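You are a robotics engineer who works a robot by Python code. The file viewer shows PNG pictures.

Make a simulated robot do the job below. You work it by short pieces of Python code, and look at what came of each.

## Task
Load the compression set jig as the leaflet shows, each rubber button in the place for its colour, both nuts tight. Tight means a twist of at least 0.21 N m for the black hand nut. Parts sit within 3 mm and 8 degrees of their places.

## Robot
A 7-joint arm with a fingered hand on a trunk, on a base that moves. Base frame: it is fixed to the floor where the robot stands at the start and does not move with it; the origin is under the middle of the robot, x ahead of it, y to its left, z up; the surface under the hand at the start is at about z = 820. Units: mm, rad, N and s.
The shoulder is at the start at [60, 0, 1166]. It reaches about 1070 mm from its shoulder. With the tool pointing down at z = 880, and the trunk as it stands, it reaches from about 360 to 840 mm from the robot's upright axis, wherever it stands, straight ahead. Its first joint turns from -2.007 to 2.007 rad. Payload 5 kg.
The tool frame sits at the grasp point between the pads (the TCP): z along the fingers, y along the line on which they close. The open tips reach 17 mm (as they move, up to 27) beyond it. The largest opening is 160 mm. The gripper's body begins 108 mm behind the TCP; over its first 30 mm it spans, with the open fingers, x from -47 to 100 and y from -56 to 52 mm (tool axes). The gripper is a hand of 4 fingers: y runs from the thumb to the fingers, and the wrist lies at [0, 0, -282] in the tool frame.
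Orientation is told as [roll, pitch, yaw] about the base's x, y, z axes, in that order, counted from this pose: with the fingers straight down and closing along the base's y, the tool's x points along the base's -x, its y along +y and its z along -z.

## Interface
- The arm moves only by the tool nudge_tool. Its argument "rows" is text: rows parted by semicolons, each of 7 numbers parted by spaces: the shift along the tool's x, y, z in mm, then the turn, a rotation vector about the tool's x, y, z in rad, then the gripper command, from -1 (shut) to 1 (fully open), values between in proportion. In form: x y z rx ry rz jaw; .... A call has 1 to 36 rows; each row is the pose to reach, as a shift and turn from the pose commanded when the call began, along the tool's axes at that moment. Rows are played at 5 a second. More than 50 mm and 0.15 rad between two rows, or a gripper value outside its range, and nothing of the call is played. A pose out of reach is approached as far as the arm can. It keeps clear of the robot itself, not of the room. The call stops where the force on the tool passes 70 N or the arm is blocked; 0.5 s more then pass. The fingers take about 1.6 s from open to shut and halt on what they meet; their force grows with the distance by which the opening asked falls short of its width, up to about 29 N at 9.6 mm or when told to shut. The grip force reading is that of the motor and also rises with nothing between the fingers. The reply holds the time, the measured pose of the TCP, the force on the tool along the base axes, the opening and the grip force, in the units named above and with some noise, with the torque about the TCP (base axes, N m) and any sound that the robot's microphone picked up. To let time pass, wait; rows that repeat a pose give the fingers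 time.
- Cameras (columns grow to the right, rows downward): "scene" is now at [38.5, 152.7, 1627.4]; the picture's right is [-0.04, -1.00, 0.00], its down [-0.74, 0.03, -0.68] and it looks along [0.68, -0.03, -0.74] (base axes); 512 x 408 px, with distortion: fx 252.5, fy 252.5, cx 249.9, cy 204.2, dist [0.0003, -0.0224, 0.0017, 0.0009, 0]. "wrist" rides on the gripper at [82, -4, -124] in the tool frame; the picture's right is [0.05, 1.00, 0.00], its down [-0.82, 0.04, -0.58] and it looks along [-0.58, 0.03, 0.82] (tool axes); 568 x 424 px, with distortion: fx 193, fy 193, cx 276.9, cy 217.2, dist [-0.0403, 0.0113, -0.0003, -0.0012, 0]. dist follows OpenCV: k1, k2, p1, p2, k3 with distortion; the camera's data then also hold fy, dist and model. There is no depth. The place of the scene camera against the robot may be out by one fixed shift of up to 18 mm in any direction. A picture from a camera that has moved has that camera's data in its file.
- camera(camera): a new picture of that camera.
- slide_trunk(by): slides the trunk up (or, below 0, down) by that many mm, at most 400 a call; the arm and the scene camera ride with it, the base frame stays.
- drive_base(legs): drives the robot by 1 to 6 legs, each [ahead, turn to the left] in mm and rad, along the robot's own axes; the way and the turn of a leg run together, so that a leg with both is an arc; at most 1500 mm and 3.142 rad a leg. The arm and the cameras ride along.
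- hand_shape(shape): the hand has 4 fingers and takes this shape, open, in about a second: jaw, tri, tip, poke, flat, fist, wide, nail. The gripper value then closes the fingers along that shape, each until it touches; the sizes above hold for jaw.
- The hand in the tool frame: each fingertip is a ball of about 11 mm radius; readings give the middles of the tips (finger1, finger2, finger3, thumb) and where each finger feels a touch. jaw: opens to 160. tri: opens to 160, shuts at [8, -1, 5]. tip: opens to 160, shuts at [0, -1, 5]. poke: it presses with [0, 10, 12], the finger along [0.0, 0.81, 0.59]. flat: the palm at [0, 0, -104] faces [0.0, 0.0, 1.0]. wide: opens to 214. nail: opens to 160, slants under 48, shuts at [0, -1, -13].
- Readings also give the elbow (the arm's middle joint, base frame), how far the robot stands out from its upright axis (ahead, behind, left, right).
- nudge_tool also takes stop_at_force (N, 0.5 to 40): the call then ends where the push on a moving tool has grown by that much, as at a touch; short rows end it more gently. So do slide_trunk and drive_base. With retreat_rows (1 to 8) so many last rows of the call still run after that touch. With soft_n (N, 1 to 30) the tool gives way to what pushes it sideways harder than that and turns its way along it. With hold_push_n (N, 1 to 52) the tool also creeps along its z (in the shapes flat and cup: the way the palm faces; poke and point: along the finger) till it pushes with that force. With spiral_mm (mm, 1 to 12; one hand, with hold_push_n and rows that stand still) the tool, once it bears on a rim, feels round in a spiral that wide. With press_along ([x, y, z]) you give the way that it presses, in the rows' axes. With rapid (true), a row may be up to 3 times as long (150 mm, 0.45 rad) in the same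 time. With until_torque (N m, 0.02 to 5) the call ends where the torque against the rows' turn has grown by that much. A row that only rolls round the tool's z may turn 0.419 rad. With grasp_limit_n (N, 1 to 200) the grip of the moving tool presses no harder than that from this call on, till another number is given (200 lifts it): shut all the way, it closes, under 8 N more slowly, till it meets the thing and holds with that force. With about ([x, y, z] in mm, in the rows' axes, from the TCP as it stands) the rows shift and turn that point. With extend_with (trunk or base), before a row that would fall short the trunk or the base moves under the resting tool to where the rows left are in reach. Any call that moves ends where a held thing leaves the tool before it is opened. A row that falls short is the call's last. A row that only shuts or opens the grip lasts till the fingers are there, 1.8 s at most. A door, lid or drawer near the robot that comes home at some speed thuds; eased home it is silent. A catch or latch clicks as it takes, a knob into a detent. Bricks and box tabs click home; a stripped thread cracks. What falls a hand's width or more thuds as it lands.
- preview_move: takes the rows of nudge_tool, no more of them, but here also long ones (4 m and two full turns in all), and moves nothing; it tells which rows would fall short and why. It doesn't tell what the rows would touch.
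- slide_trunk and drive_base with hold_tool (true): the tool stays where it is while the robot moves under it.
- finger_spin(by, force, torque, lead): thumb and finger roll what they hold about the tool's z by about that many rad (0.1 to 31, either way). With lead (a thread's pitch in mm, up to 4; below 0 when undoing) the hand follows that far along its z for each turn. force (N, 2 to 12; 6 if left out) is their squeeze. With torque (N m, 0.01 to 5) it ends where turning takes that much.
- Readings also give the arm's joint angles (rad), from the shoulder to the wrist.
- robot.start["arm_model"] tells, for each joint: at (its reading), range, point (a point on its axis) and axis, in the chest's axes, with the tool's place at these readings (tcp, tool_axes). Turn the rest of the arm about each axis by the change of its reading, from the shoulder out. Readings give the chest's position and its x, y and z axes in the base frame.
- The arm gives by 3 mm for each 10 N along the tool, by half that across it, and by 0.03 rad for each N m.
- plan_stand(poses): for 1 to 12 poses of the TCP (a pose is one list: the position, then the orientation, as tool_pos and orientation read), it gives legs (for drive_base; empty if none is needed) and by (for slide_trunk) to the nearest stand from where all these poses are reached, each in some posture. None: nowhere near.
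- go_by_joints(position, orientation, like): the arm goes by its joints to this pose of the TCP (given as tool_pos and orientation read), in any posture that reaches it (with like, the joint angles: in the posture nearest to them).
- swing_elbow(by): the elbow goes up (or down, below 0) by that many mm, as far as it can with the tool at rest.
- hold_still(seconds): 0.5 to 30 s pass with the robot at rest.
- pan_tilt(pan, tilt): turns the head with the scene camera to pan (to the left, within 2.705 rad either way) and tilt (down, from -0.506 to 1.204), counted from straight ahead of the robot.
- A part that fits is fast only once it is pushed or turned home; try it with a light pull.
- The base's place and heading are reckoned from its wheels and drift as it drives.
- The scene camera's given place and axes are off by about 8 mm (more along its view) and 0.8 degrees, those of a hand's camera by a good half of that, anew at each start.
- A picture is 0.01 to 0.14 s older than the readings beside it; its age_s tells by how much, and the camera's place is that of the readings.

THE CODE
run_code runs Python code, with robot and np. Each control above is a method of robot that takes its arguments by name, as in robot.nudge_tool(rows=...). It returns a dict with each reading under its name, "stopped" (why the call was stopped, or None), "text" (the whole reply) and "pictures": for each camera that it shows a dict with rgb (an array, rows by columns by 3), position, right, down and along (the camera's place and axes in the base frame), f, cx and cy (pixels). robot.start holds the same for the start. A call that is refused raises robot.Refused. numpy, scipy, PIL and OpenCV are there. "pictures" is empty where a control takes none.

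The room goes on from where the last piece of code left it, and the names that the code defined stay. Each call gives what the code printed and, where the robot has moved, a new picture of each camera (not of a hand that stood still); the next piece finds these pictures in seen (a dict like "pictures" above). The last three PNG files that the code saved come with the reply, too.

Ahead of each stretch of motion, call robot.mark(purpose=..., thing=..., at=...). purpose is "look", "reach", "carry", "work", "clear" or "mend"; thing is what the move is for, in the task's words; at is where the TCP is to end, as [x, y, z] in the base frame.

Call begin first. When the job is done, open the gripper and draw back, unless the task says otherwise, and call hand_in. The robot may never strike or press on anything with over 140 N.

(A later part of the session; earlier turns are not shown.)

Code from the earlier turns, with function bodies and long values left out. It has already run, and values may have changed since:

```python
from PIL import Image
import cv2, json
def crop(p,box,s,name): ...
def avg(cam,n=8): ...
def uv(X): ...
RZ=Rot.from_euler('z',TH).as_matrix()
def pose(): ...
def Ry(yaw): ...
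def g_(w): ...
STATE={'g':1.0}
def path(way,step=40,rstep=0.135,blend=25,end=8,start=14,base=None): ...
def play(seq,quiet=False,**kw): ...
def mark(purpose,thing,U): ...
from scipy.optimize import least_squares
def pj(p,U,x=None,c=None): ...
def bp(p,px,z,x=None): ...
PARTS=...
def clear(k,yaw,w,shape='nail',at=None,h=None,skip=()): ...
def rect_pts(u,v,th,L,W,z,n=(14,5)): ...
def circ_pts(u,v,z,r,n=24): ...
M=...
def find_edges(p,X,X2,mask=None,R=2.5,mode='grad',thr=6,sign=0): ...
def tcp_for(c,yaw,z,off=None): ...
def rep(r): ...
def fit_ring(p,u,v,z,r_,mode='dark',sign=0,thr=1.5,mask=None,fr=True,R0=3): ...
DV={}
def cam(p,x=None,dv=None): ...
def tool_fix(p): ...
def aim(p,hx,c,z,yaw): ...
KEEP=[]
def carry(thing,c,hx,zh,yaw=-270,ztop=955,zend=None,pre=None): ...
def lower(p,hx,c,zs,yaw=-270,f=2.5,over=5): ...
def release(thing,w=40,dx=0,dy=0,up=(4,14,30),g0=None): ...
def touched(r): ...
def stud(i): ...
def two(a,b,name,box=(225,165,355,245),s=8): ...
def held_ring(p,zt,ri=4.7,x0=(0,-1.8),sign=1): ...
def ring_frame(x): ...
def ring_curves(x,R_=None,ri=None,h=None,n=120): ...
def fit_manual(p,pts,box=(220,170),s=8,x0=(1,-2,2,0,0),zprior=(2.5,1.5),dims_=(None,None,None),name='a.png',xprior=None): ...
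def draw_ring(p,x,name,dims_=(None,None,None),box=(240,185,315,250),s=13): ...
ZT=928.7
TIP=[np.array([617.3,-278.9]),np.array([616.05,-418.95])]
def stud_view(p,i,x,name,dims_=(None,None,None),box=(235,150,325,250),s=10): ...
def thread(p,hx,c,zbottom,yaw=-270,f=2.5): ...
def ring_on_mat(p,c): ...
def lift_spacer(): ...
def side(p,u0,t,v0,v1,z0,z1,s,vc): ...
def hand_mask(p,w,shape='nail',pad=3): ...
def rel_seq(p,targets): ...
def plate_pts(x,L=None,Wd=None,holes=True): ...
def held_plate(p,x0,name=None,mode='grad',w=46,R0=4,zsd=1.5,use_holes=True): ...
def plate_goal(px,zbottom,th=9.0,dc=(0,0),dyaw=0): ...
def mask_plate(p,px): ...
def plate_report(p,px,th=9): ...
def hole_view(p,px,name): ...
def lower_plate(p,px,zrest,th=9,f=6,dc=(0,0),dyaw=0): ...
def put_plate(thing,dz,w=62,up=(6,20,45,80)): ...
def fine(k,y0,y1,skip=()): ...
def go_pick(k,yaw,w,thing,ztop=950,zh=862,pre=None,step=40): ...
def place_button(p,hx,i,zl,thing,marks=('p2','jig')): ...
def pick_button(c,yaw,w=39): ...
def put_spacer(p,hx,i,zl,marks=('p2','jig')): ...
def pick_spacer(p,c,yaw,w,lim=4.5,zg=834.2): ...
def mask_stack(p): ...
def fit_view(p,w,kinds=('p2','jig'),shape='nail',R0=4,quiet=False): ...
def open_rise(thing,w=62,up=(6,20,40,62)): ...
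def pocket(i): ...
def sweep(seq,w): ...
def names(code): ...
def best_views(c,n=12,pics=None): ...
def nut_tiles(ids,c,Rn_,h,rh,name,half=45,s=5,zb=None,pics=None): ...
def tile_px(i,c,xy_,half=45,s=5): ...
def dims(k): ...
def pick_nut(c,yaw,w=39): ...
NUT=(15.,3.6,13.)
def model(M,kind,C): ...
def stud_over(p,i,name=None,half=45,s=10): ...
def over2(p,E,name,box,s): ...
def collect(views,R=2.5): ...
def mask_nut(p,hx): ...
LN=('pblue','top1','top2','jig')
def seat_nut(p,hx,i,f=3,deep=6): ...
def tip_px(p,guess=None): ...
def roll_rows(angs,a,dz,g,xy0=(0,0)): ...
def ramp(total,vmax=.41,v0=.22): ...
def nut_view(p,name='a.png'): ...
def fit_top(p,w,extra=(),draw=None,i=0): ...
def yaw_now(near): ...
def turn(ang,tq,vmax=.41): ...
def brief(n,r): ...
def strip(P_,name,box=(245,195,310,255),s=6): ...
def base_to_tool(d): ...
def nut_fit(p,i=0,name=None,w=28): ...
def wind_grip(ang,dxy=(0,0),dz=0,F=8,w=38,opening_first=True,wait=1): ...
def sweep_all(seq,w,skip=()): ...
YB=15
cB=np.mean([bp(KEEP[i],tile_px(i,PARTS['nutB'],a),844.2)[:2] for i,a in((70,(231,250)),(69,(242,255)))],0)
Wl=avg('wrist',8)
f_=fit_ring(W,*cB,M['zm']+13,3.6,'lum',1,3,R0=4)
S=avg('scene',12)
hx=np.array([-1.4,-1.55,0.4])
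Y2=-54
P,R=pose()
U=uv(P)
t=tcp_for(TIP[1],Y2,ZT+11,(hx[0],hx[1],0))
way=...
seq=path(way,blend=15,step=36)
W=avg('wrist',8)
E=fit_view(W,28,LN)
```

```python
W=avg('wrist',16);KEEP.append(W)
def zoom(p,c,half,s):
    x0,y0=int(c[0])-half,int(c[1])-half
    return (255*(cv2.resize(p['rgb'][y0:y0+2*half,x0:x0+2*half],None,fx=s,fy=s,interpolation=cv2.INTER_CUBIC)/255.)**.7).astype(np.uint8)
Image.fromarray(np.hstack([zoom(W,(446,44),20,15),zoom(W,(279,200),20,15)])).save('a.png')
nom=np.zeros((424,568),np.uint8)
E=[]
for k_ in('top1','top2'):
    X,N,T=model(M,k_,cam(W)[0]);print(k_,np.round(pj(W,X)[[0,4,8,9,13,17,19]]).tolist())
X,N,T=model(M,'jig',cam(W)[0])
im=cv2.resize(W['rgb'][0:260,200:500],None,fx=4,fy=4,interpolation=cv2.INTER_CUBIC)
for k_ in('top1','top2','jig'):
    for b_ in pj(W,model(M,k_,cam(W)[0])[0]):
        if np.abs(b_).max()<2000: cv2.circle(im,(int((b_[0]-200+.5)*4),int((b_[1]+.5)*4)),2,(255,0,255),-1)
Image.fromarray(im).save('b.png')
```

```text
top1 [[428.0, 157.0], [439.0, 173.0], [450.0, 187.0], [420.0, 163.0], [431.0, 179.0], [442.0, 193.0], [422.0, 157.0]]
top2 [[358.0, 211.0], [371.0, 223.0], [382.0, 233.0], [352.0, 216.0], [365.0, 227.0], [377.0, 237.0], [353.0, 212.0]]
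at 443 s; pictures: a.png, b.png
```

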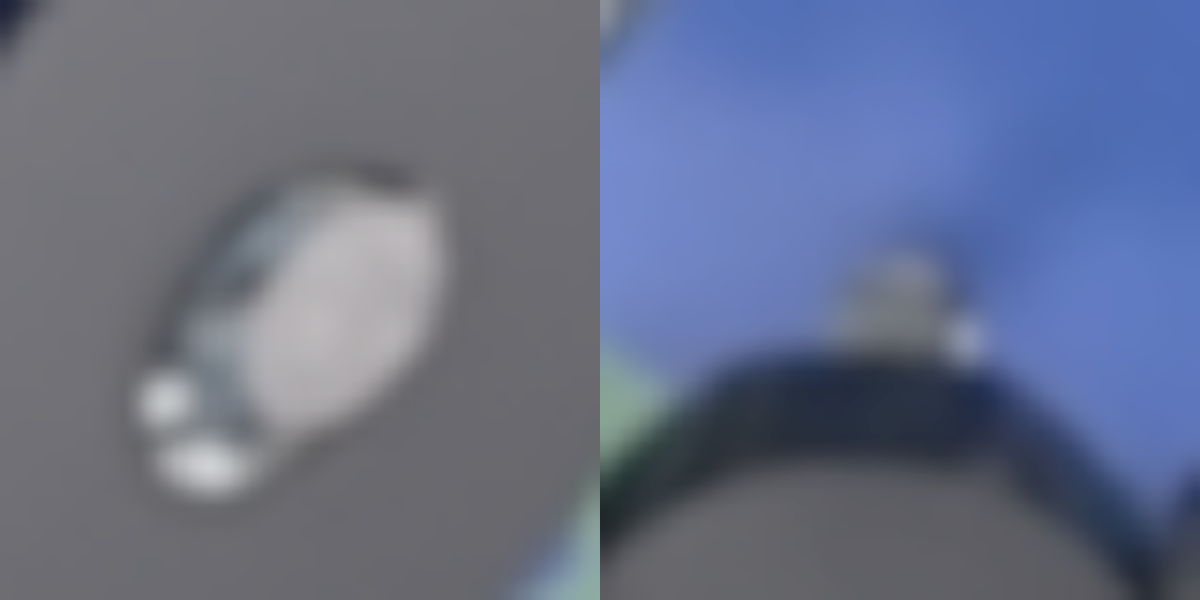

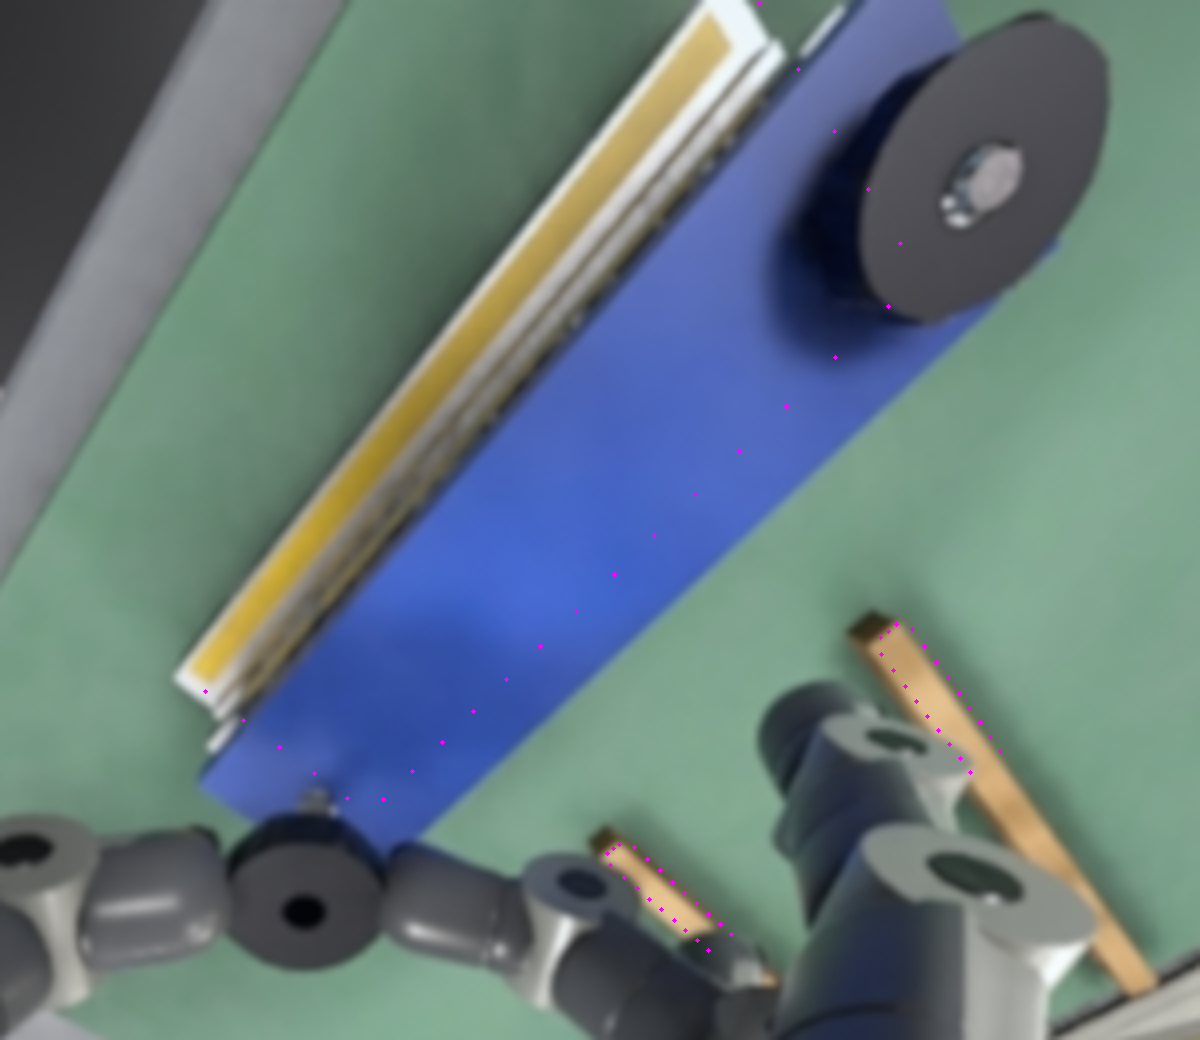

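```python
def fit_fixed(p,pts=(),lat=(),keep=None):
    for it in range(3):
        C=cam(p)[0];EE=[]
        for k_ in('top1','top2'):
            X,N,T=model(M,k_,C);sel=np.array([0,1,2,3,9,10,11,12,18,19,20]);X,N,T=X[sel],N[sel],T[sel]
            e=find_edges(p,X,(X+N,X+T),None,3.5 if it==0 else 2,'lum',8,-1)
            if e: EE.append((X[[a[0] for a in e]],np.array([a[1] for a in e]),np.array([a[2] for a in e])))
        X,N,T=rect_pts(M['ju'],M['jv'],M['jt'],M['Lj'],M['Wj'],M['zj'],n=(20,5));sel=N[:,0]<-.5;X,N,T=X[sel],N[sel],T[sel]
        e=find_edges(p,X,(X+N,X+T),None,3.5 if it==0 else 2,'lum',8,-1)
        if e: EE.append((X[[a[0] for a in e]],np.array([a[1] for a in e]),np.array([a[2] for a in e])))
        def res(dv,split=False):
            c_=cam(p,None,dv);o=[((pj(p,X,c=c_)-q)*n).sum(1)/.3 for X,q,n in EE]
            o+=[(pj(p,X,c=c_)[0]-q)/.25 for X,q in pts]+[(pj(p,X,c=c_)[0]-q)[:1]/.2 for X,q in lat]
            return o if split else np.r_[np.concatenate(o),dv[:3]/1.5,dv[3:]/.005]
        s_=least_squares(res,DV.get(id(p),np.zeros(6)),loss='soft_l1',x_scale='jac');DV[id(p)]=s_.x
    print('view',s_.x[:3],np.degrees(s_.x[3:]),[(len(o),round(float(np.sqrt((o**2).mean())*.3),2)) for o in res(s_.x,True)])
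    J=s_.jac;print('sd',np.sqrt(np.diag(np.linalg.inv(J.T@J)))[:3])
fit_fixed(W,pts=[(np.r_[TIP[0],ZT],np.array([448.4,44.3]))])
Pu,Ru=tool_fix(W);print(Pu+Ru@hx,pj(W,[*TIP[1],917])[0])
fit_fixed(W,pts=[(np.r_[TIP[0],ZT],np.array([448.4,44.3]))],lat=[(np.r_[TIP[1],917],np.array([279.2,202.2]))])
Pu,Ru=tool_fix(W);print(Pu+Ru@hx,pj(W,[*TIP[1],917])[0],pj(W,[[*TIP[1],z] for z in(911,913,915)]))
stud_view(W,1,[*hx,0,0],'a.png',NUT)
im=cv2.resize(W['rgb'][0:260,200:500],None,fx=4,fy=4,interpolation=cv2.INTER_CUBIC)
for b_ in pj(W,np.vstack([model(M,'pblue',None)[0],circ_pts(*TIP[0],924.4,14.5,36)[0],circ_pts(*TIP[0],ZT,2.8,12)[0],circ_pts(*TIP[0],911.4,14.5,36)[0]])):
    if np.abs(b_).max()<2000: cv2.circle(im,(int((b_[0]-200+.5)*4),int((b_[1]+.5)*4)),2,(255,0,255),-1)
Image.fromarray(im).save('b.png')
```

```text
view [-0.07  2.34 -0.61] [-0.58 -0.69  0.19] [(11, 0.18), (10, 0.69), (19, 0.1), (2, 0.2)]
sd [0.21 0.27 0.34]
[ 614.45 -419.94  938.31] [278.13 203.37]
view [-0.15  2.09 -0.5 ] [-0.48 -0.7   0.19] [(11, 0.13), (11, 0.84), (19, 0.12), (2, 0.4), (1, 1.28)]
sd [0.25 0.41 0.36]
[ 614.37 -420.19  938.42] [278.35 203.2 ] [[278.36 199.72]
 [278.35 200.86]
 [278.35 202.02]]
at 443 s; pictures: a.png, b.png
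```

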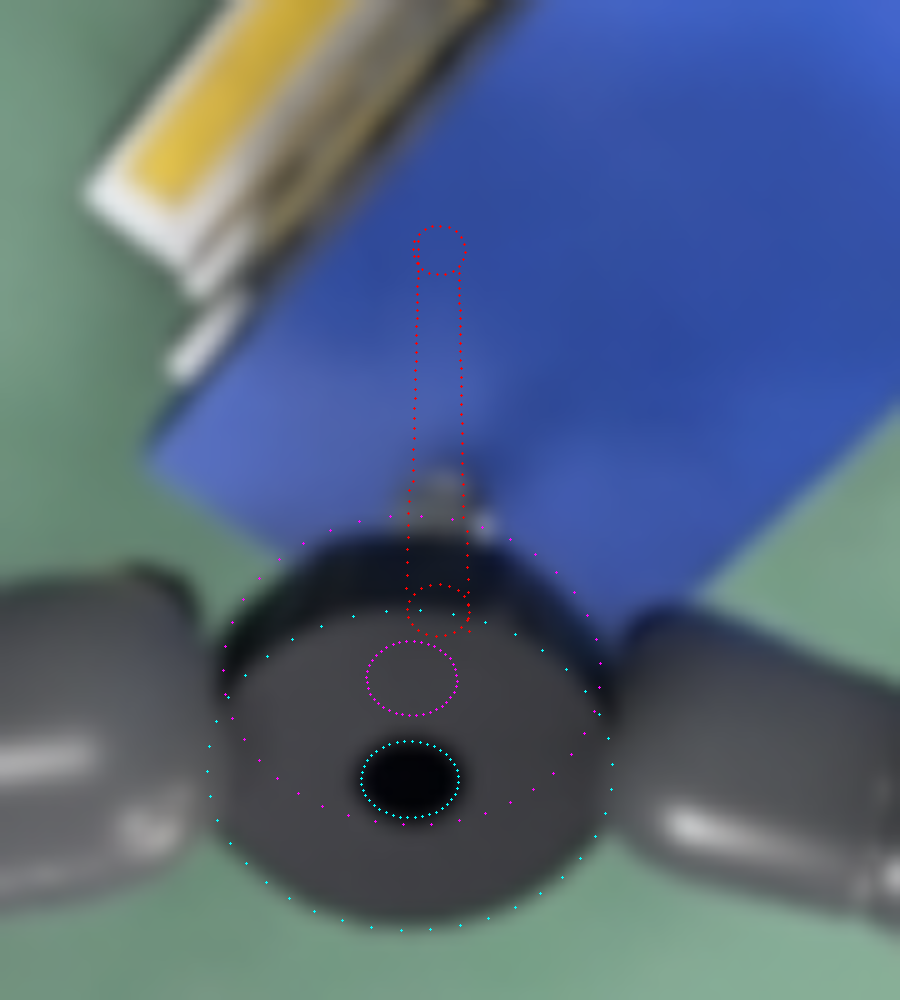

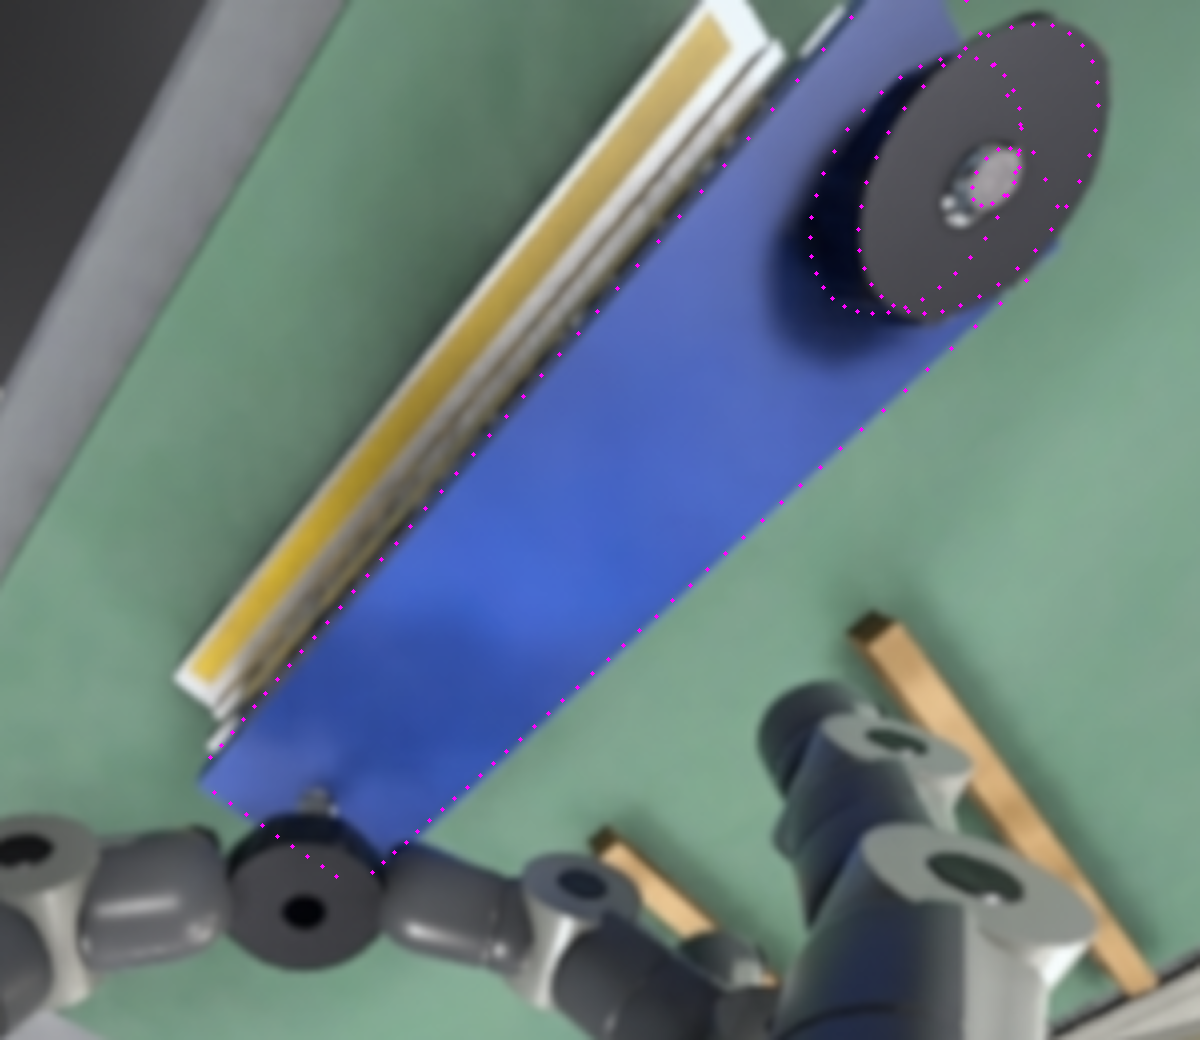

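```python
Pu,Ru=tool_fix(W);b=Pu+Ru@hx;Rg=Ry(Y2)
t=np.r_[TIP[1]+.5*np.array([.81,.59]),0]-RZ.T@Rg@hx
zs=[b[2]-3,ZT+3,ZT+1,ZT-1,ZT-3,ZT-5.5,ZT-8,ZT-9.5,ZT-10.5,ZT-11.5,ZT-12.5,ZT-13.5]
r=play(rel_seq(W,[(t+[0,0,z],Rg,-1) for z in zs]),stop_at_force=3)
W=avg('wrist',8);KEEP.append(W);mask_nut(W,hx);fit_view(W,28,LN)
Pu,Ru=tool_fix(W);print('nut bottom now',Pu+Ru@hx)
stud_view(W,1,[*hx,0,0],'a.png',NUT)
```

```text
rows 12 t 446.1 stopped stopped in row 12: the force on the tool changed by as much as was asked; the commanded pose now lies on the row's line, as far along as the tool got F [1.0, -1.0, -2.0] T [0.03, 0.01, -0.01] open 24.1 ff 6.5
  tips [[30.4, 93.9, 4.9], [0.1, 21.2, -12.2], [-30.0, 95.5, 4.1], [-0.5, -27.2, -14.4]] q [-0.433, 0.363, -0.646, 2.347, 0.278, 0.639, -1.36]
  > touch: [-, [0.7, 13.5, -12.7], -, [0.3, -16.8, -13.4]]
  > joints allow a turn about the tool's z of: [5.76, -2.793]
  > stopped in row 12: the force on the tool changed by as much as was asked; the commanded pose now lies on the row's line, as far along as the tool got
TCP uvz [ 618.9  -416.97  917.86] rpy deg [  0.07   0.72 -54.47]
view [-0.2   0.06 -0.04] [0.01 0.01 0.04] [('top1', 9, 0.07)]
nut bottom now [ 618.25 -418.94  917.4 ]
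at 446 s; pictures: scene, wrist, a.png
```

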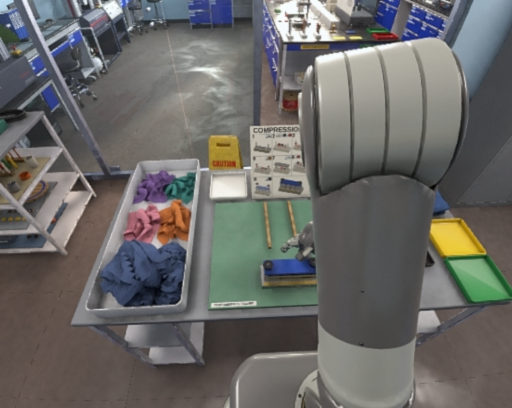

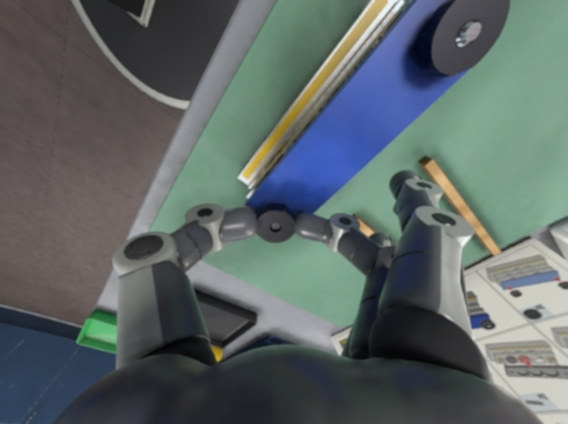

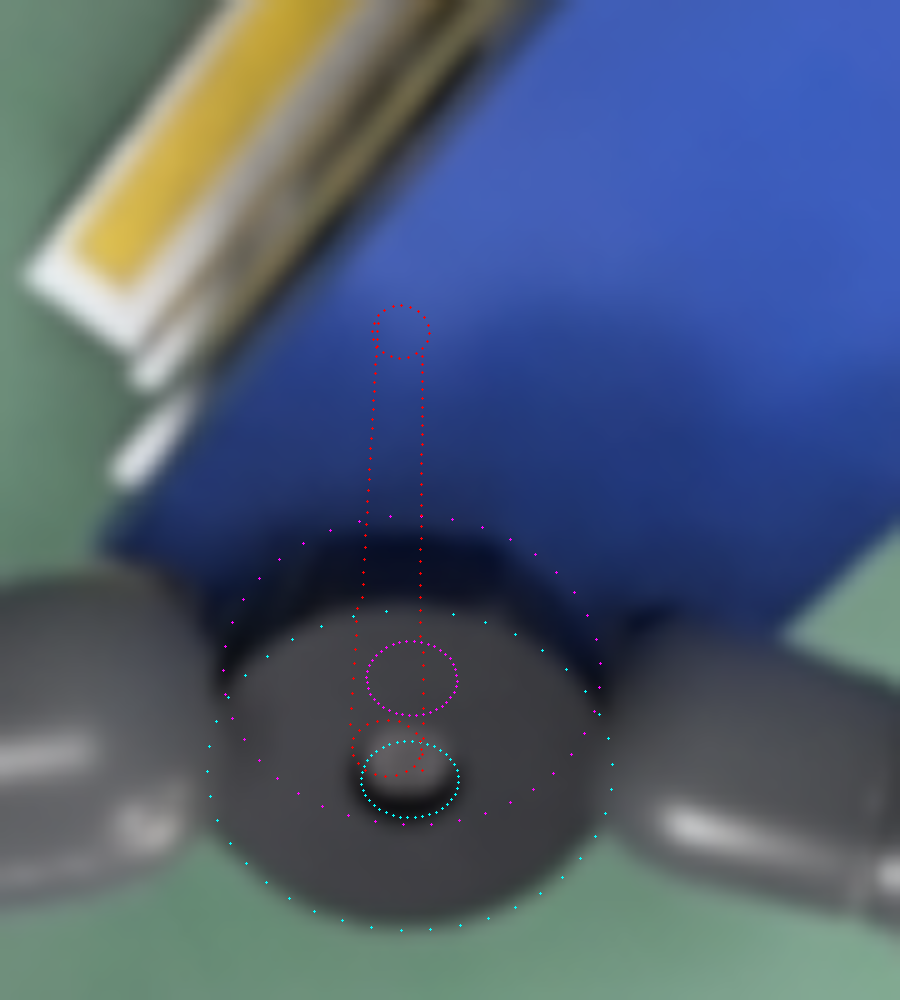

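```python
NUTS={0,1};NA=np.array([0.0,-1.5]);ST=np.radians(241);PITCH=1.4
def turn(ang,tq,vmax=.41,extra=0,lead=None):
    an=ramp(ang,vmax=vmax,v0=min(.22,vmax));dz=(PITCH if lead is None else lead)*an/2/np.pi+extra*np.minimum(1,an/.6)
    r=robot.nudge_tool(rows='; '.join(roll_rows(an,NA,dz,-1)),rapid=True,until_torque=tq);brief('turn',r);return r
mark('work','black hand nut',(*TIP[1],912))
PIC=[W]
r=turn(ST,0.14,vmax=.33,extra=1.0)
W=avg('wrist',4);KEEP.append(W);PIC.append(W)
if not r['stopped']:
    r=wind_grip(ST,dz=0.2,wait=2);W=avg('wrist',4);KEEP.append(W);PIC.append(W)
    r=turn(ST,0.14)
    W=avg('wrist',4);KEEP.append(W);PIC.append(W)
strip(PIC,'a.png',s=5)
```

```text
turn t 449.5 yaw 64 uvz [ 615.  -417.1  917.7] F [2.8, -2.3, 1.5] T [0.01, 0.01, 0.04] open 24.9 ff 6.0 q7 1.922 | None 
     ['touch: [-, [-1.3, 12.9, -11.5], -, [1.0, -17.3, -13.7]]'] idle [30.4, 93.9, 4.9]
grip t 455.0 yaw -55 uvz [ 617.9 -418.3  916.4] F [1.0, 1.4, 0.2] T [0.0, 0.03, -0.03] open 27.0 ff 3.7 q7 -1.33 | None 
     ['touch: [-, [1.6, 13.2, -11.4], -, [-2.1, -17.3, -14.2]]'] idle [28.9, 116.4, -7.8]
turn t 457.9 yaw 64 uvz [ 615.3 -417.8  916. ] F [-0.6, -4.2, 0.8] T [0.05, -0.02, 0.01] open 24.3 ff 8.0 q7 1.93 | None 
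     ['touch: [-, [-1.2, 13.0, -11.8], -, [1.1, -17.6, -14.0]]'] idle [30.2, 95.4, 5.1]
at 458 s; pictures: scene, wrist, a.png
```

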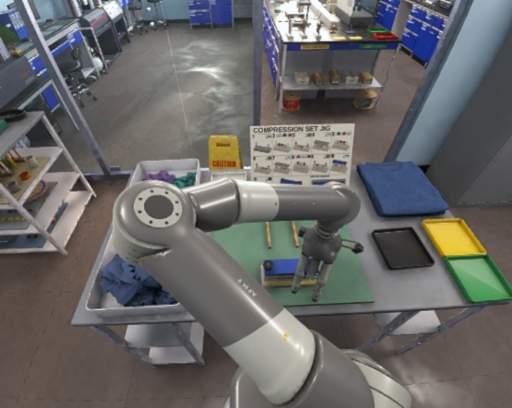

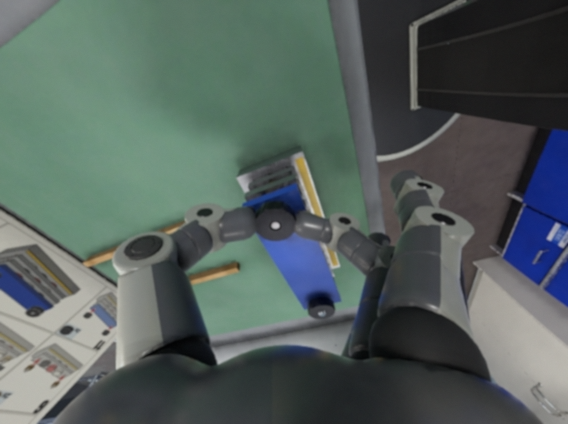

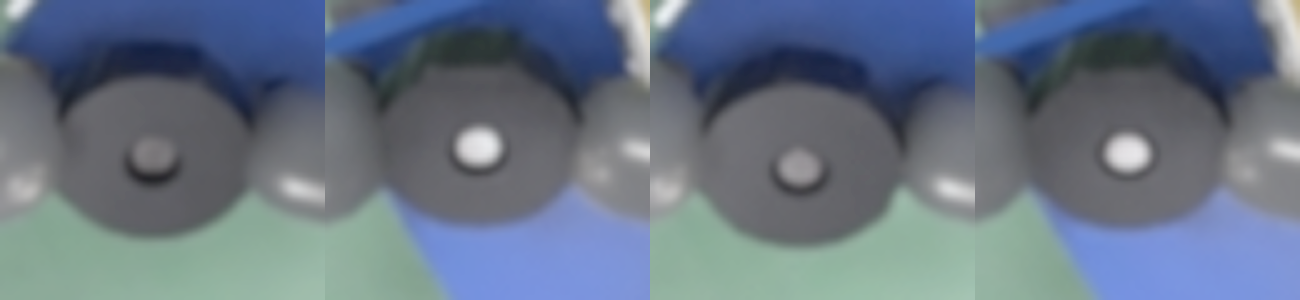

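```python
Pu,a=fit_top(W,28,i=1)
z=Pu[2];PIC=[];LEAD=PITCH*ST/2/np.pi
for n in range(4):
    zend=max(913.6,z-1.3);dz=z-(zend+LEAD)
    r=wind_grip(ST,dz=dz,dxy=(.34,-.61) if n==0 else (0,0),wait=2);NA=np.array([-.3,-2.0])
    r=turn(ST,0.14);z=zend
    W=avg('wrist',4);KEEP.append(W);PIC.append(W)
    if r['stopped']: break
strip(PIC,'a.png',s=5);Pu,a=fit_top(W,28,i=1)
```

```text
view [-1.75  0.7  -0.02] [ 0.2  -0.43 -0.11] [('top1', 18, 0.15), ('jig', 6, 0.44), ('pblue', 30, 0.1)]
TCP [ 613.55 -417.06  915.98] stud tip in tool [  0.4   -2.88 -12.74] px [273.8  225.65]
grip t 462.8 yaw -54 uvz [ 619.3 -416.2  914. ] F [-0.2, -1.6, 0.9] T [0.0, 0.02, -0.02] open 26.4 ff 3.5 q7 -1.333 | None 
     ['touch: [-, [1.0, 14.0, -12.1], -, [-2.0, -16.9, -14.2]]'] idle [30.0, 110.6, -4.7]
turn t 465.6 yaw 64 uvz [ 613.2 -416.7  913.9] F [3.6, -2.5, 1.8] T [0.05, 0.01, 0.04] open 24.1 ff 8.0 q7 1.925 | None 
     ['touch: [-, [-0.8, 13.3, -10.9], -, [1.1, -17.2, -14.1]]'] idle [29.7, 95.4, 3.4]
grip t 471.5 yaw -55 uvz [ 618.1 -415.8  913.5] F [1.0, 0.5, 0.4] T [0.04, 0.02, 0.0] open 25.9 ff 4.5 q7 -1.335 | None 
     ['touch: [-, [1.0, 13.6, -12.7], -, [-2.0, -16.5, -14.2]]'] idle [30.0, 108.9, -3.3]
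turn t 474.3 yaw 64 uvz [ 613.8 -418.8  913.5] F [1.1, -2.3, 0.7] T [0.01, 0.01, 0.03] open 23.6 ff 8.8 q7 1.925 | None 
     ['touch: [-, [-0.6, 13.3, -12.1], -, [0.8, -17.5, -13.8]]'] idle [30.6, 93.6, 4.4]
grip t 479.4 yaw -55 uvz [ 618.3 -418.2  912.9] F [-0.3, 1.0, 0.8] T [0.02, -0.03, -0.04] open 26.1 ff 7.1 q7 -1.349 | None 
     ['touch: [-, [2.0, 14.5, -12.3], -, [-2.1, -17.9, -13.7]]'] idle [30.7, 105.9, -0.8]
turn t 482.2 yaw 64 uvz [ 615.2 -418.1  914.4] F [2.4, -0.5, 1.0] T [-0.02, 0.01, 0.04] open 23.9 ff 7.9 q7 1.923 | None 
     ['touch: [-, [0.2, 12.8, -11.9], -, [0.6, -16.5, -14.7]]'] idle [29.8, 95.6, 4.8]
grip t 487.3 yaw -55 uvz [ 619.5 -417.9  913.8] F [-0.4, 1.2, -0.3] T [-0.01, 0.05, -0.04] open 26.6 ff 8.0 q7 -1.354 | None 
     ['touch: [-, [1.0, 14.3, -12.4], -, [-1.7, -18.2, -13.8]]'] idle [29.7, 109.1, -3.3]
turn t 490.2 yaw 64 uvz [ 615.8 -416.7  914.8] F [3.3, 0.1, -0.1] T [0.0, 0.05, 0.06] open 24.6 ff 8.1 q7 1.918 | None 
     ['touch: [-, [0.0, 12.6, -11.2], -, [0.6, -16.7, -14.2]]'] idle [30.1, 96.3, 4.2]
view [-1.78 -0.82 -0.4 ] [-0.11 -0.08 -0.07] [('top1', 18, 0.15), ('jig', 6, 0.19), ('pblue', 15, 0.15)]
TCP [ 613.98 -417.53  914.37] stud tip in tool [  0.24  -2.18 -14.36] px [274.72 227.22]
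at 490 s; pictures: scene, wrist, a.png
```

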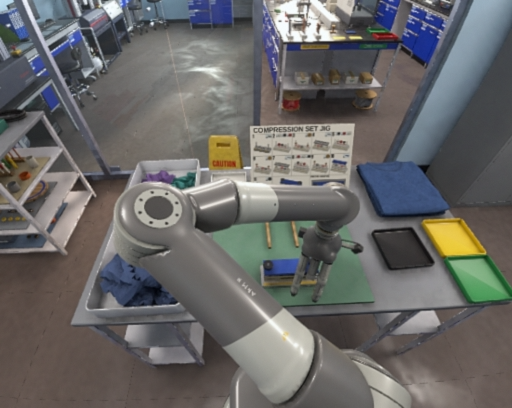

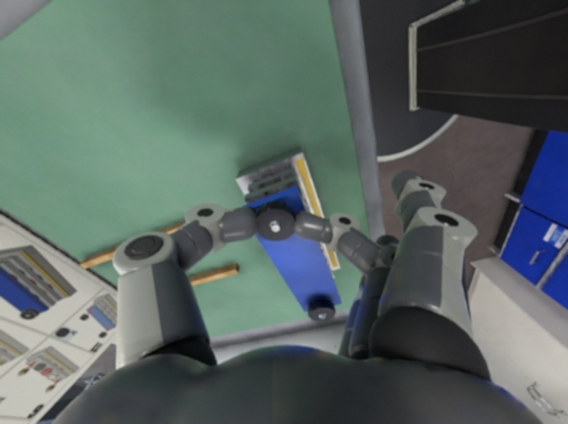

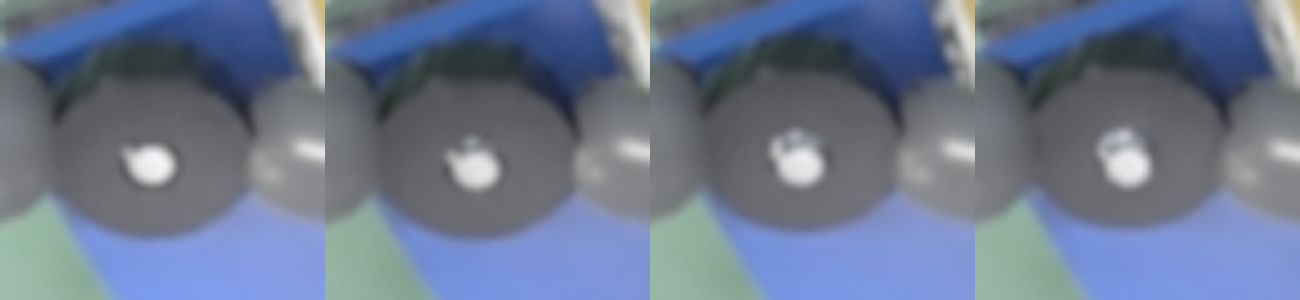

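```python
z=Pu[2];PIC=[]
for n in range(2):
    zend=913.0;dz=z-(zend+.5)
    r=wind_grip(ST,dz=dz,wait=2,dxy=base_to_tool([.6,0]) if n==0 else (0,0))
    r=turn(ST,0.14,vmax=.33,lead=.5/ST*2*np.pi);z=zend
    W=avg('wrist',4);KEEP.append(W);PIC.append(W)
    if r['stopped']: break
strip(PIC,'a.png',s=7);Pu,a=fit_top(W,28,i=1)
```

```text
grip t 499.1 yaw -55 uvz [ 621.8 -418.   913.9] F [2.2, 2.0, 2.9] T [-0.07, 0.08, -0.01] open 24.5 ff 5.6 q7 -1.351 | None 
     ['touch: [-, [0.7, 16.1, -4.2], -, -]'] idle [30.1, 124.5, -15.1]
turn t 502.4 yaw 64 uvz [ 615.1 -418.6  913.2] F [-1.7, -1.9, 1.6] T [0.05, 0.04, 0.07] open 17.2 ff 7.9 q7 1.92 | None 
     ['touch: [-, [-1.3, 13.4, -11.7], -, [0.7, -16.8, -14.1]]'] idle [30.3, 94.8, 5.1]
grip t 508.2 yaw -55 uvz [ 617.9 -418.7  913.7] F [-1.6, -3.7, 2.0] T [0.06, -0.01, -0.03] open 28.9 ff 8.2 q7 -1.342 | None 
     ['touch: [-, [1.9, 15.1, -13.8], -, [-1.4, -15.8, -15.4]]'] idle [30.0, 97.4, 3.9]
turn t 511.5 yaw 64 uvz [ 617.  -418.1  913.9] F [6.2, 0.1, 0.9] T [0.13, 0.16, 0.06] open 21.6 ff 7.7 q7 1.918 | None 
     ['touch: [-, [-1.0, 15.1, -13.6], -, [1.3, -14.6, -13.6]]'] idle [30.2, 93.8, 5.1]
view [-1.57 -0.61 -0.61] [ 0.03 -0.42 -0.12] [('top1', 18, 0.16), ('jig', 6, 0.32), ('pblue', 26, 0.11)]
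TCP [ 615.33 -418.72  913.23] stud tip in tool [ -0.32  -0.55 -15.47] px [276.91 228.88]
at 512 s; pictures: scene, wrist, a.png
```

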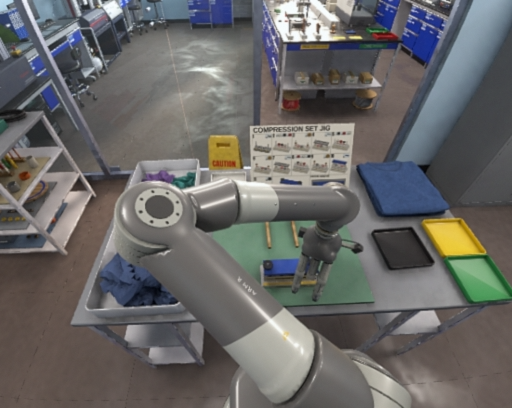

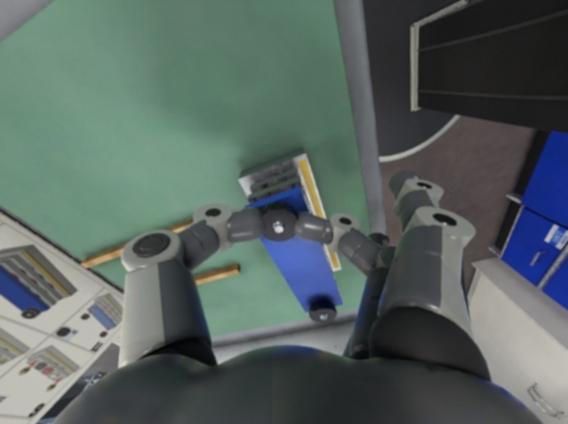

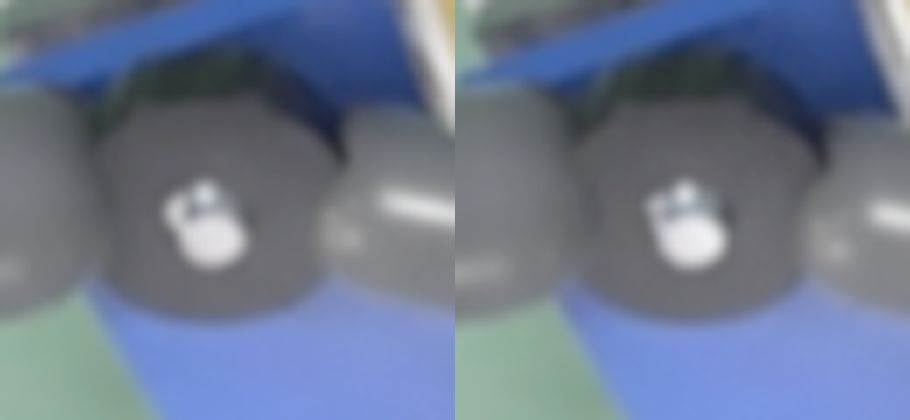

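```python
def wind(ang,dxy=(0,0),dz=0,w=38,opening_first=True):
    an=ramp(-ang,v0=min(.22,ang/3));fr=an/an[-1]
    rows=(['0 0 0 0 0 0 %.4f'%g_(w)] if opening_first else [])+roll_rows(an,NA,dz*fr,g_(w),np.outer(fr,dxy))
    r=robot.nudge_tool(rows='; '.join(rows),rapid=True);STATE['g']=g_(w);brief('wind',r);return r
def feel(n=12):
    L=[robot.camera(camera='wrist') for _ in range(n)]
    if 'torque' not in L[0]: print(L[0].keys());return None
    F=np.array([a['ft_force'] for a in L]);T=np.array([a['torque'] for a in L]);print('mean F',F.mean(0),'T',np.round(T.mean(0),3),'sd',np.round(T.std(0),3),'t',L[0]['time_s'],L[-1]['time_s']);return F.mean(0),T.mean(0)
feel()
r=wind(np.radians(158),dz=-.4)
W=avg('wrist',8);KEEP.append(W);Pu,a=fit_top(W,38,i=1,draw='b.png');nut_view(W);feel()
```

```text
dict_keys(['stopped', 'text', 'taken', 'pictures'])
wind t 516.4 yaw -137 uvz [ 619.  -421.5  912.9] F [-0.8, -0.1, -0.4] T [-0.01, 0.02, 0.01] open 37.8 ff 0.0 q7 -0.243 | None 
     [] idle [30.3, 124.1, -14.8]
view [-0.44  0.52  1.33] [ 0.24 -0.26  0.53] [('top2', 19, 0.17), ('jig', 14, 0.36)]
TCP [ 618.51 -420.91  914.28] stud tip in tool [ -0.36  -3.41 -14.39] px [273.   227.83]
tip px [275.71 225.57]
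dict_keys(['stopped', 'text', 'taken', 'pictures'])
at 516 s; pictures: scene, wrist, b.png, a.png
```

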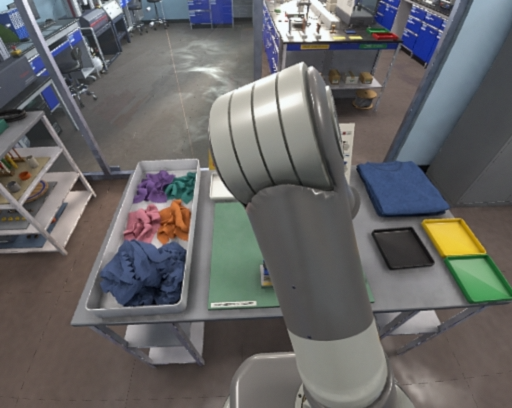

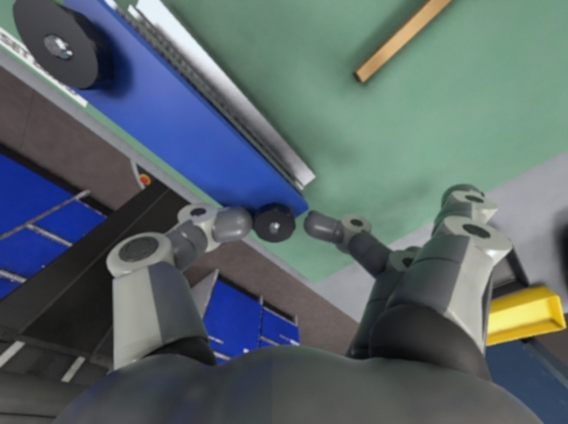

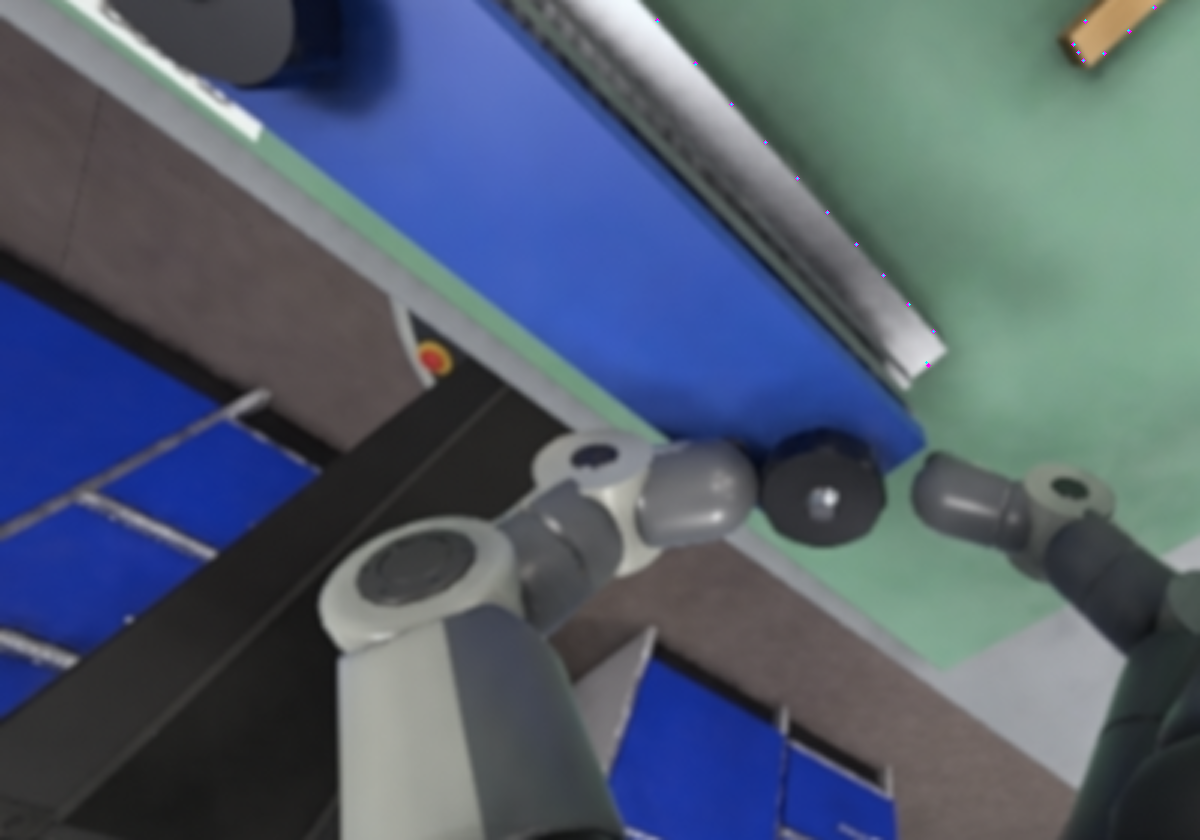

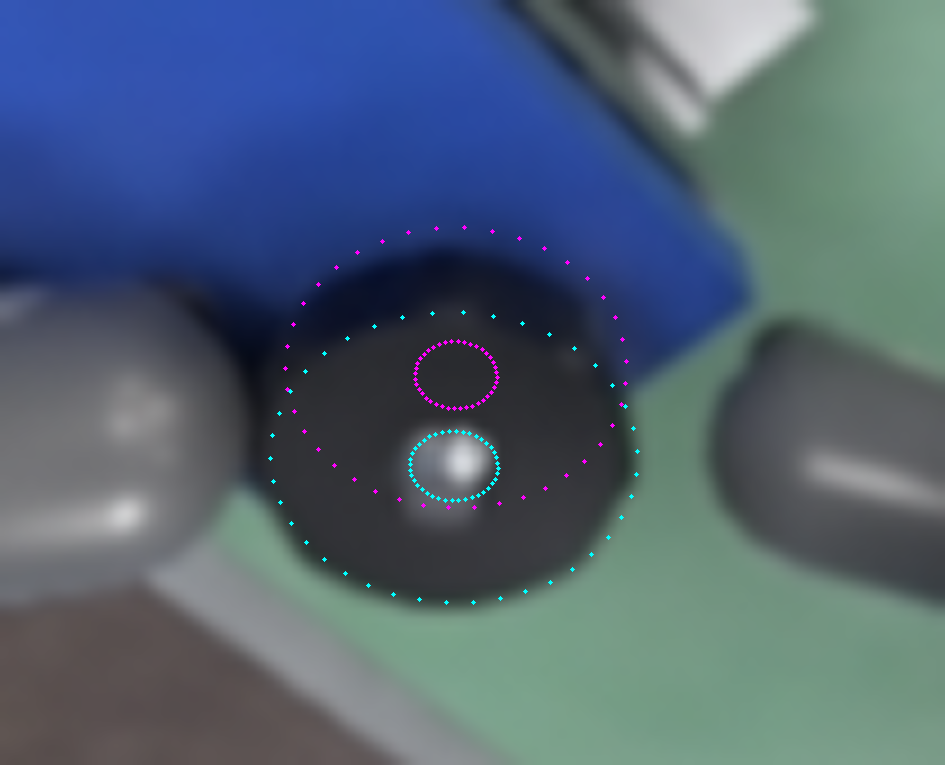

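```python
NA=np.array([-.3,-1.7])
r=robot.nudge_tool(rows='-0.3 -1.2 0.7 0 0 0 %.4f; -0.3 -1.2 0.7 0 0 0 -1; -0.3 -1.2 0.7 0 0 0 -1; -0.3 -1.2 0.7 0 0 0 -1'%g_(38),grasp_limit_n=22);STATE['g']=-1;brief('grip',r)
Wa=avg('wrist',6);KEEP.append(Wa)
def tighten(ang,tq,step=.09):
    an=np.arange(1,int(ang/step)+1)*step
    r=robot.nudge_tool(rows='; '.join(roll_rows(an,NA,0,-1)),until_torque=tq);brief('tighten',r);return r
if abs(r['torque'][2])<.08 and np.linalg.norm(r['ft_force'])<10:
    r=tighten(np.radians(150),0.28)
W=avg('wrist',6);KEEP.append(W);strip([Wa,W],'a.png',box=(230,190,325,260),s=6)
```

```text
grip t 518.6 yaw -138 uvz [ 618.3 -419.7  911.3] F [-1.2, 1.5, 0.2] T [-0.03, -0.03, -0.08] open 26.3 ff 22.4 q7 -0.236 | None 
     ['touch: [-, [0.1, 15.0, -13.3], -, [-0.5, -16.9, -15.3]]'] idle [29.9, 99.0, 2.0]
at 519 s; pictures: scene, wrist, a.png
```

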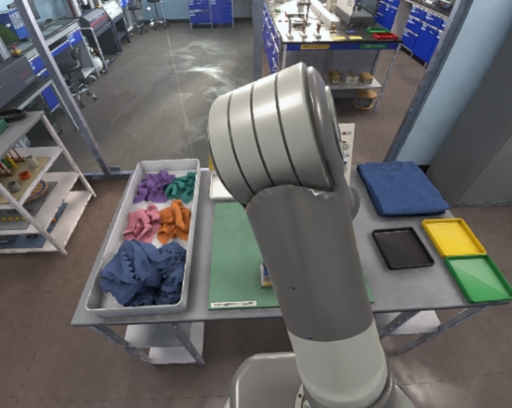

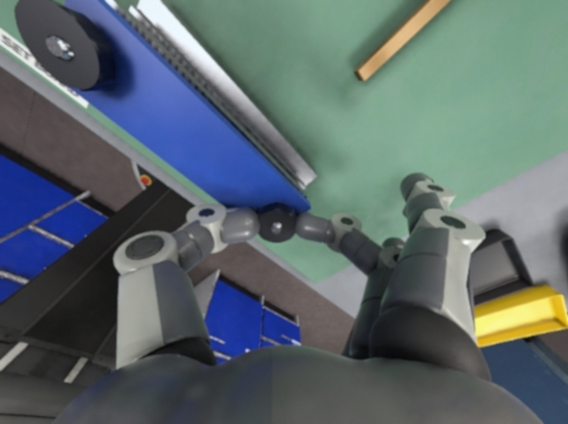

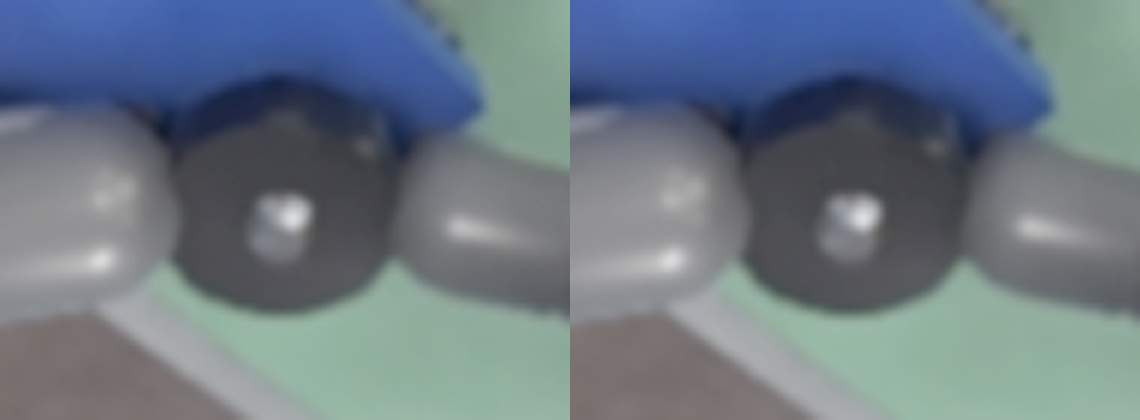

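```python
r=tighten(np.radians(150),0.34)
W=avg('wrist',6);KEEP.append(W);strip([Wa,W],'a.png',box=(230,190,325,260),s=6)
print(r['text'])
```

```text
tighten t 520.8 yaw -170 uvz [ 615.3 -420.3  912. ] F [0.4, -0.6, -0.1] T [-0.01, -0.03, 0.3] open 24.3 ff 21.4 q7 0.192 | stopped in row 7: the torque grew by the amount asked; the commanded pose is now the measured one 
     ['touch: [-, [-0.6, 13.4, -12.9], -, [1.0, -16.5, -14.9]]'] idle [29.3, 93.7, 4.6]
time_s: 520.8
tool_pos: [742.9, -60.8, 910.9]
orientation: [-0.007, -0.007, -2.449]
ft_force: [0.4, -0.6, -0.1]
torque: [-0.01, -0.03, 0.3]
opening: 24.3
finger_force: 21.4
shape: nail
fingertips: [[29.3, 93.7, 4.6], [-0.5, 20.8, -13.2], [-30.0, 106.8, -1.4], [-0.6, -24.4, -15.0]]
touch: [-, [-0.6, 13.4, -12.9], -, [1.0, -16.5, -14.9]]
joint angles: [-0.826, 0.611, -1.115, 2.349, 0.679, 0.843, 0.192]
elbow: [485.5, 34.3, 1474.6]
joints allow a turn about the tool's z of: [3.84, -4.887]
trunk travel left (down, up): [-776.0, 214.0]
robot x, y, heading: [339.8, -216.0, 0.503]
stands out: [533.0, 302.0, 345.0, 345.0]
chest position: [341.0, -214.9, 1168.3]
chest axes: [[0.8762, 0.482, -0.0001], [-0.482, 0.8762, -0.0002], [-0.0001, 0.0002, 1.0]]
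head pan, tilt: [-0.04, 0.829]
stopped in row 7: the torque grew by the amount asked; the commanded pose is now the measured one
at 521 s; pictures: scene, wrist, a.png
```

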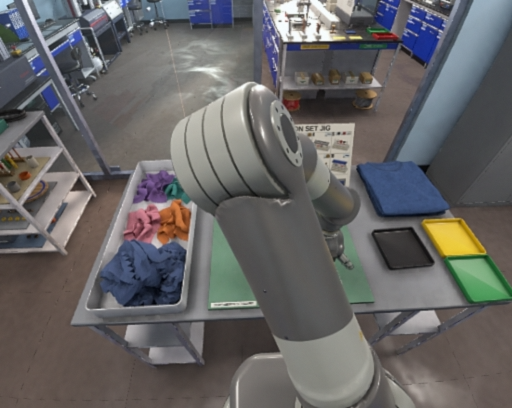

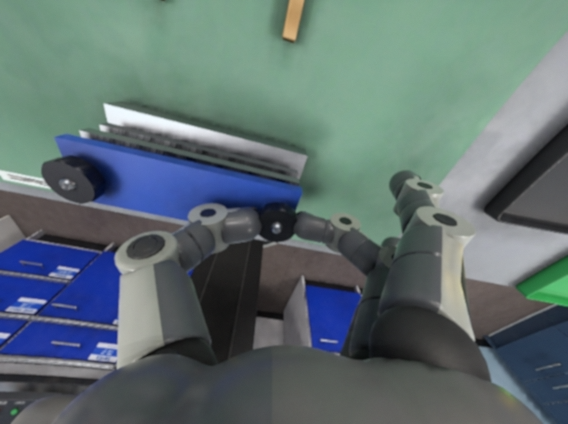

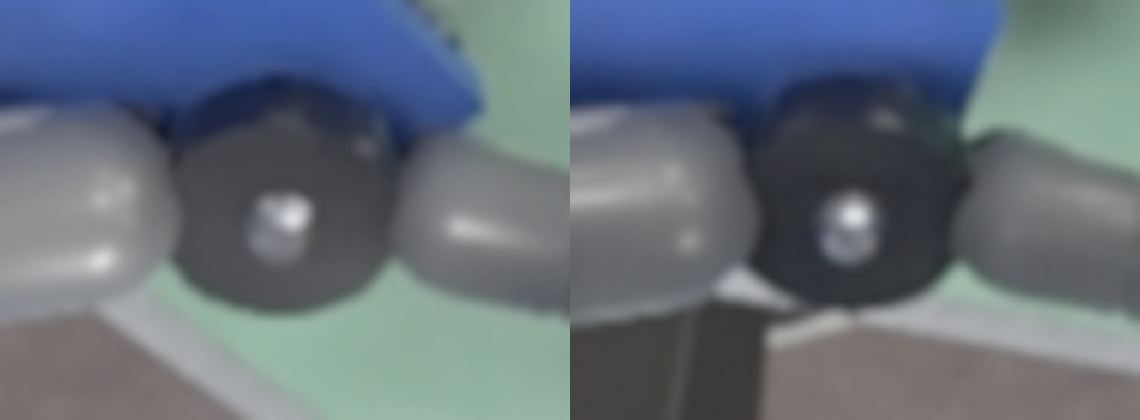

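```python
Wa=W
r=tighten(np.radians(25),0.08,step=.04)
W=avg('wrist',8);KEEP.append(W);strip([Wa,W],'a.png',box=(230,190,325,260),s=6)
crop(W,(35,90,320,225),4,'b.png')
```

```text
tighten t 521.7 yaw -171 uvz [ 617.2 -419.7  911.4] F [1.2, -0.7, -0.2] T [-0.02, 0.02, 0.19] open 24.3 ff 22.4 q7 0.222 | stopped in row 3: the torque grew by the amount asked; the commanded pose is now the measured one 
     ['touch: [-, [-0.9, 13.9, -12.8], -, [1.0, -16.3, -15.2]]'] idle [29.3, 93.7, 4.6]
at 522 s; pictures: scene, wrist, a.png, b.png
```

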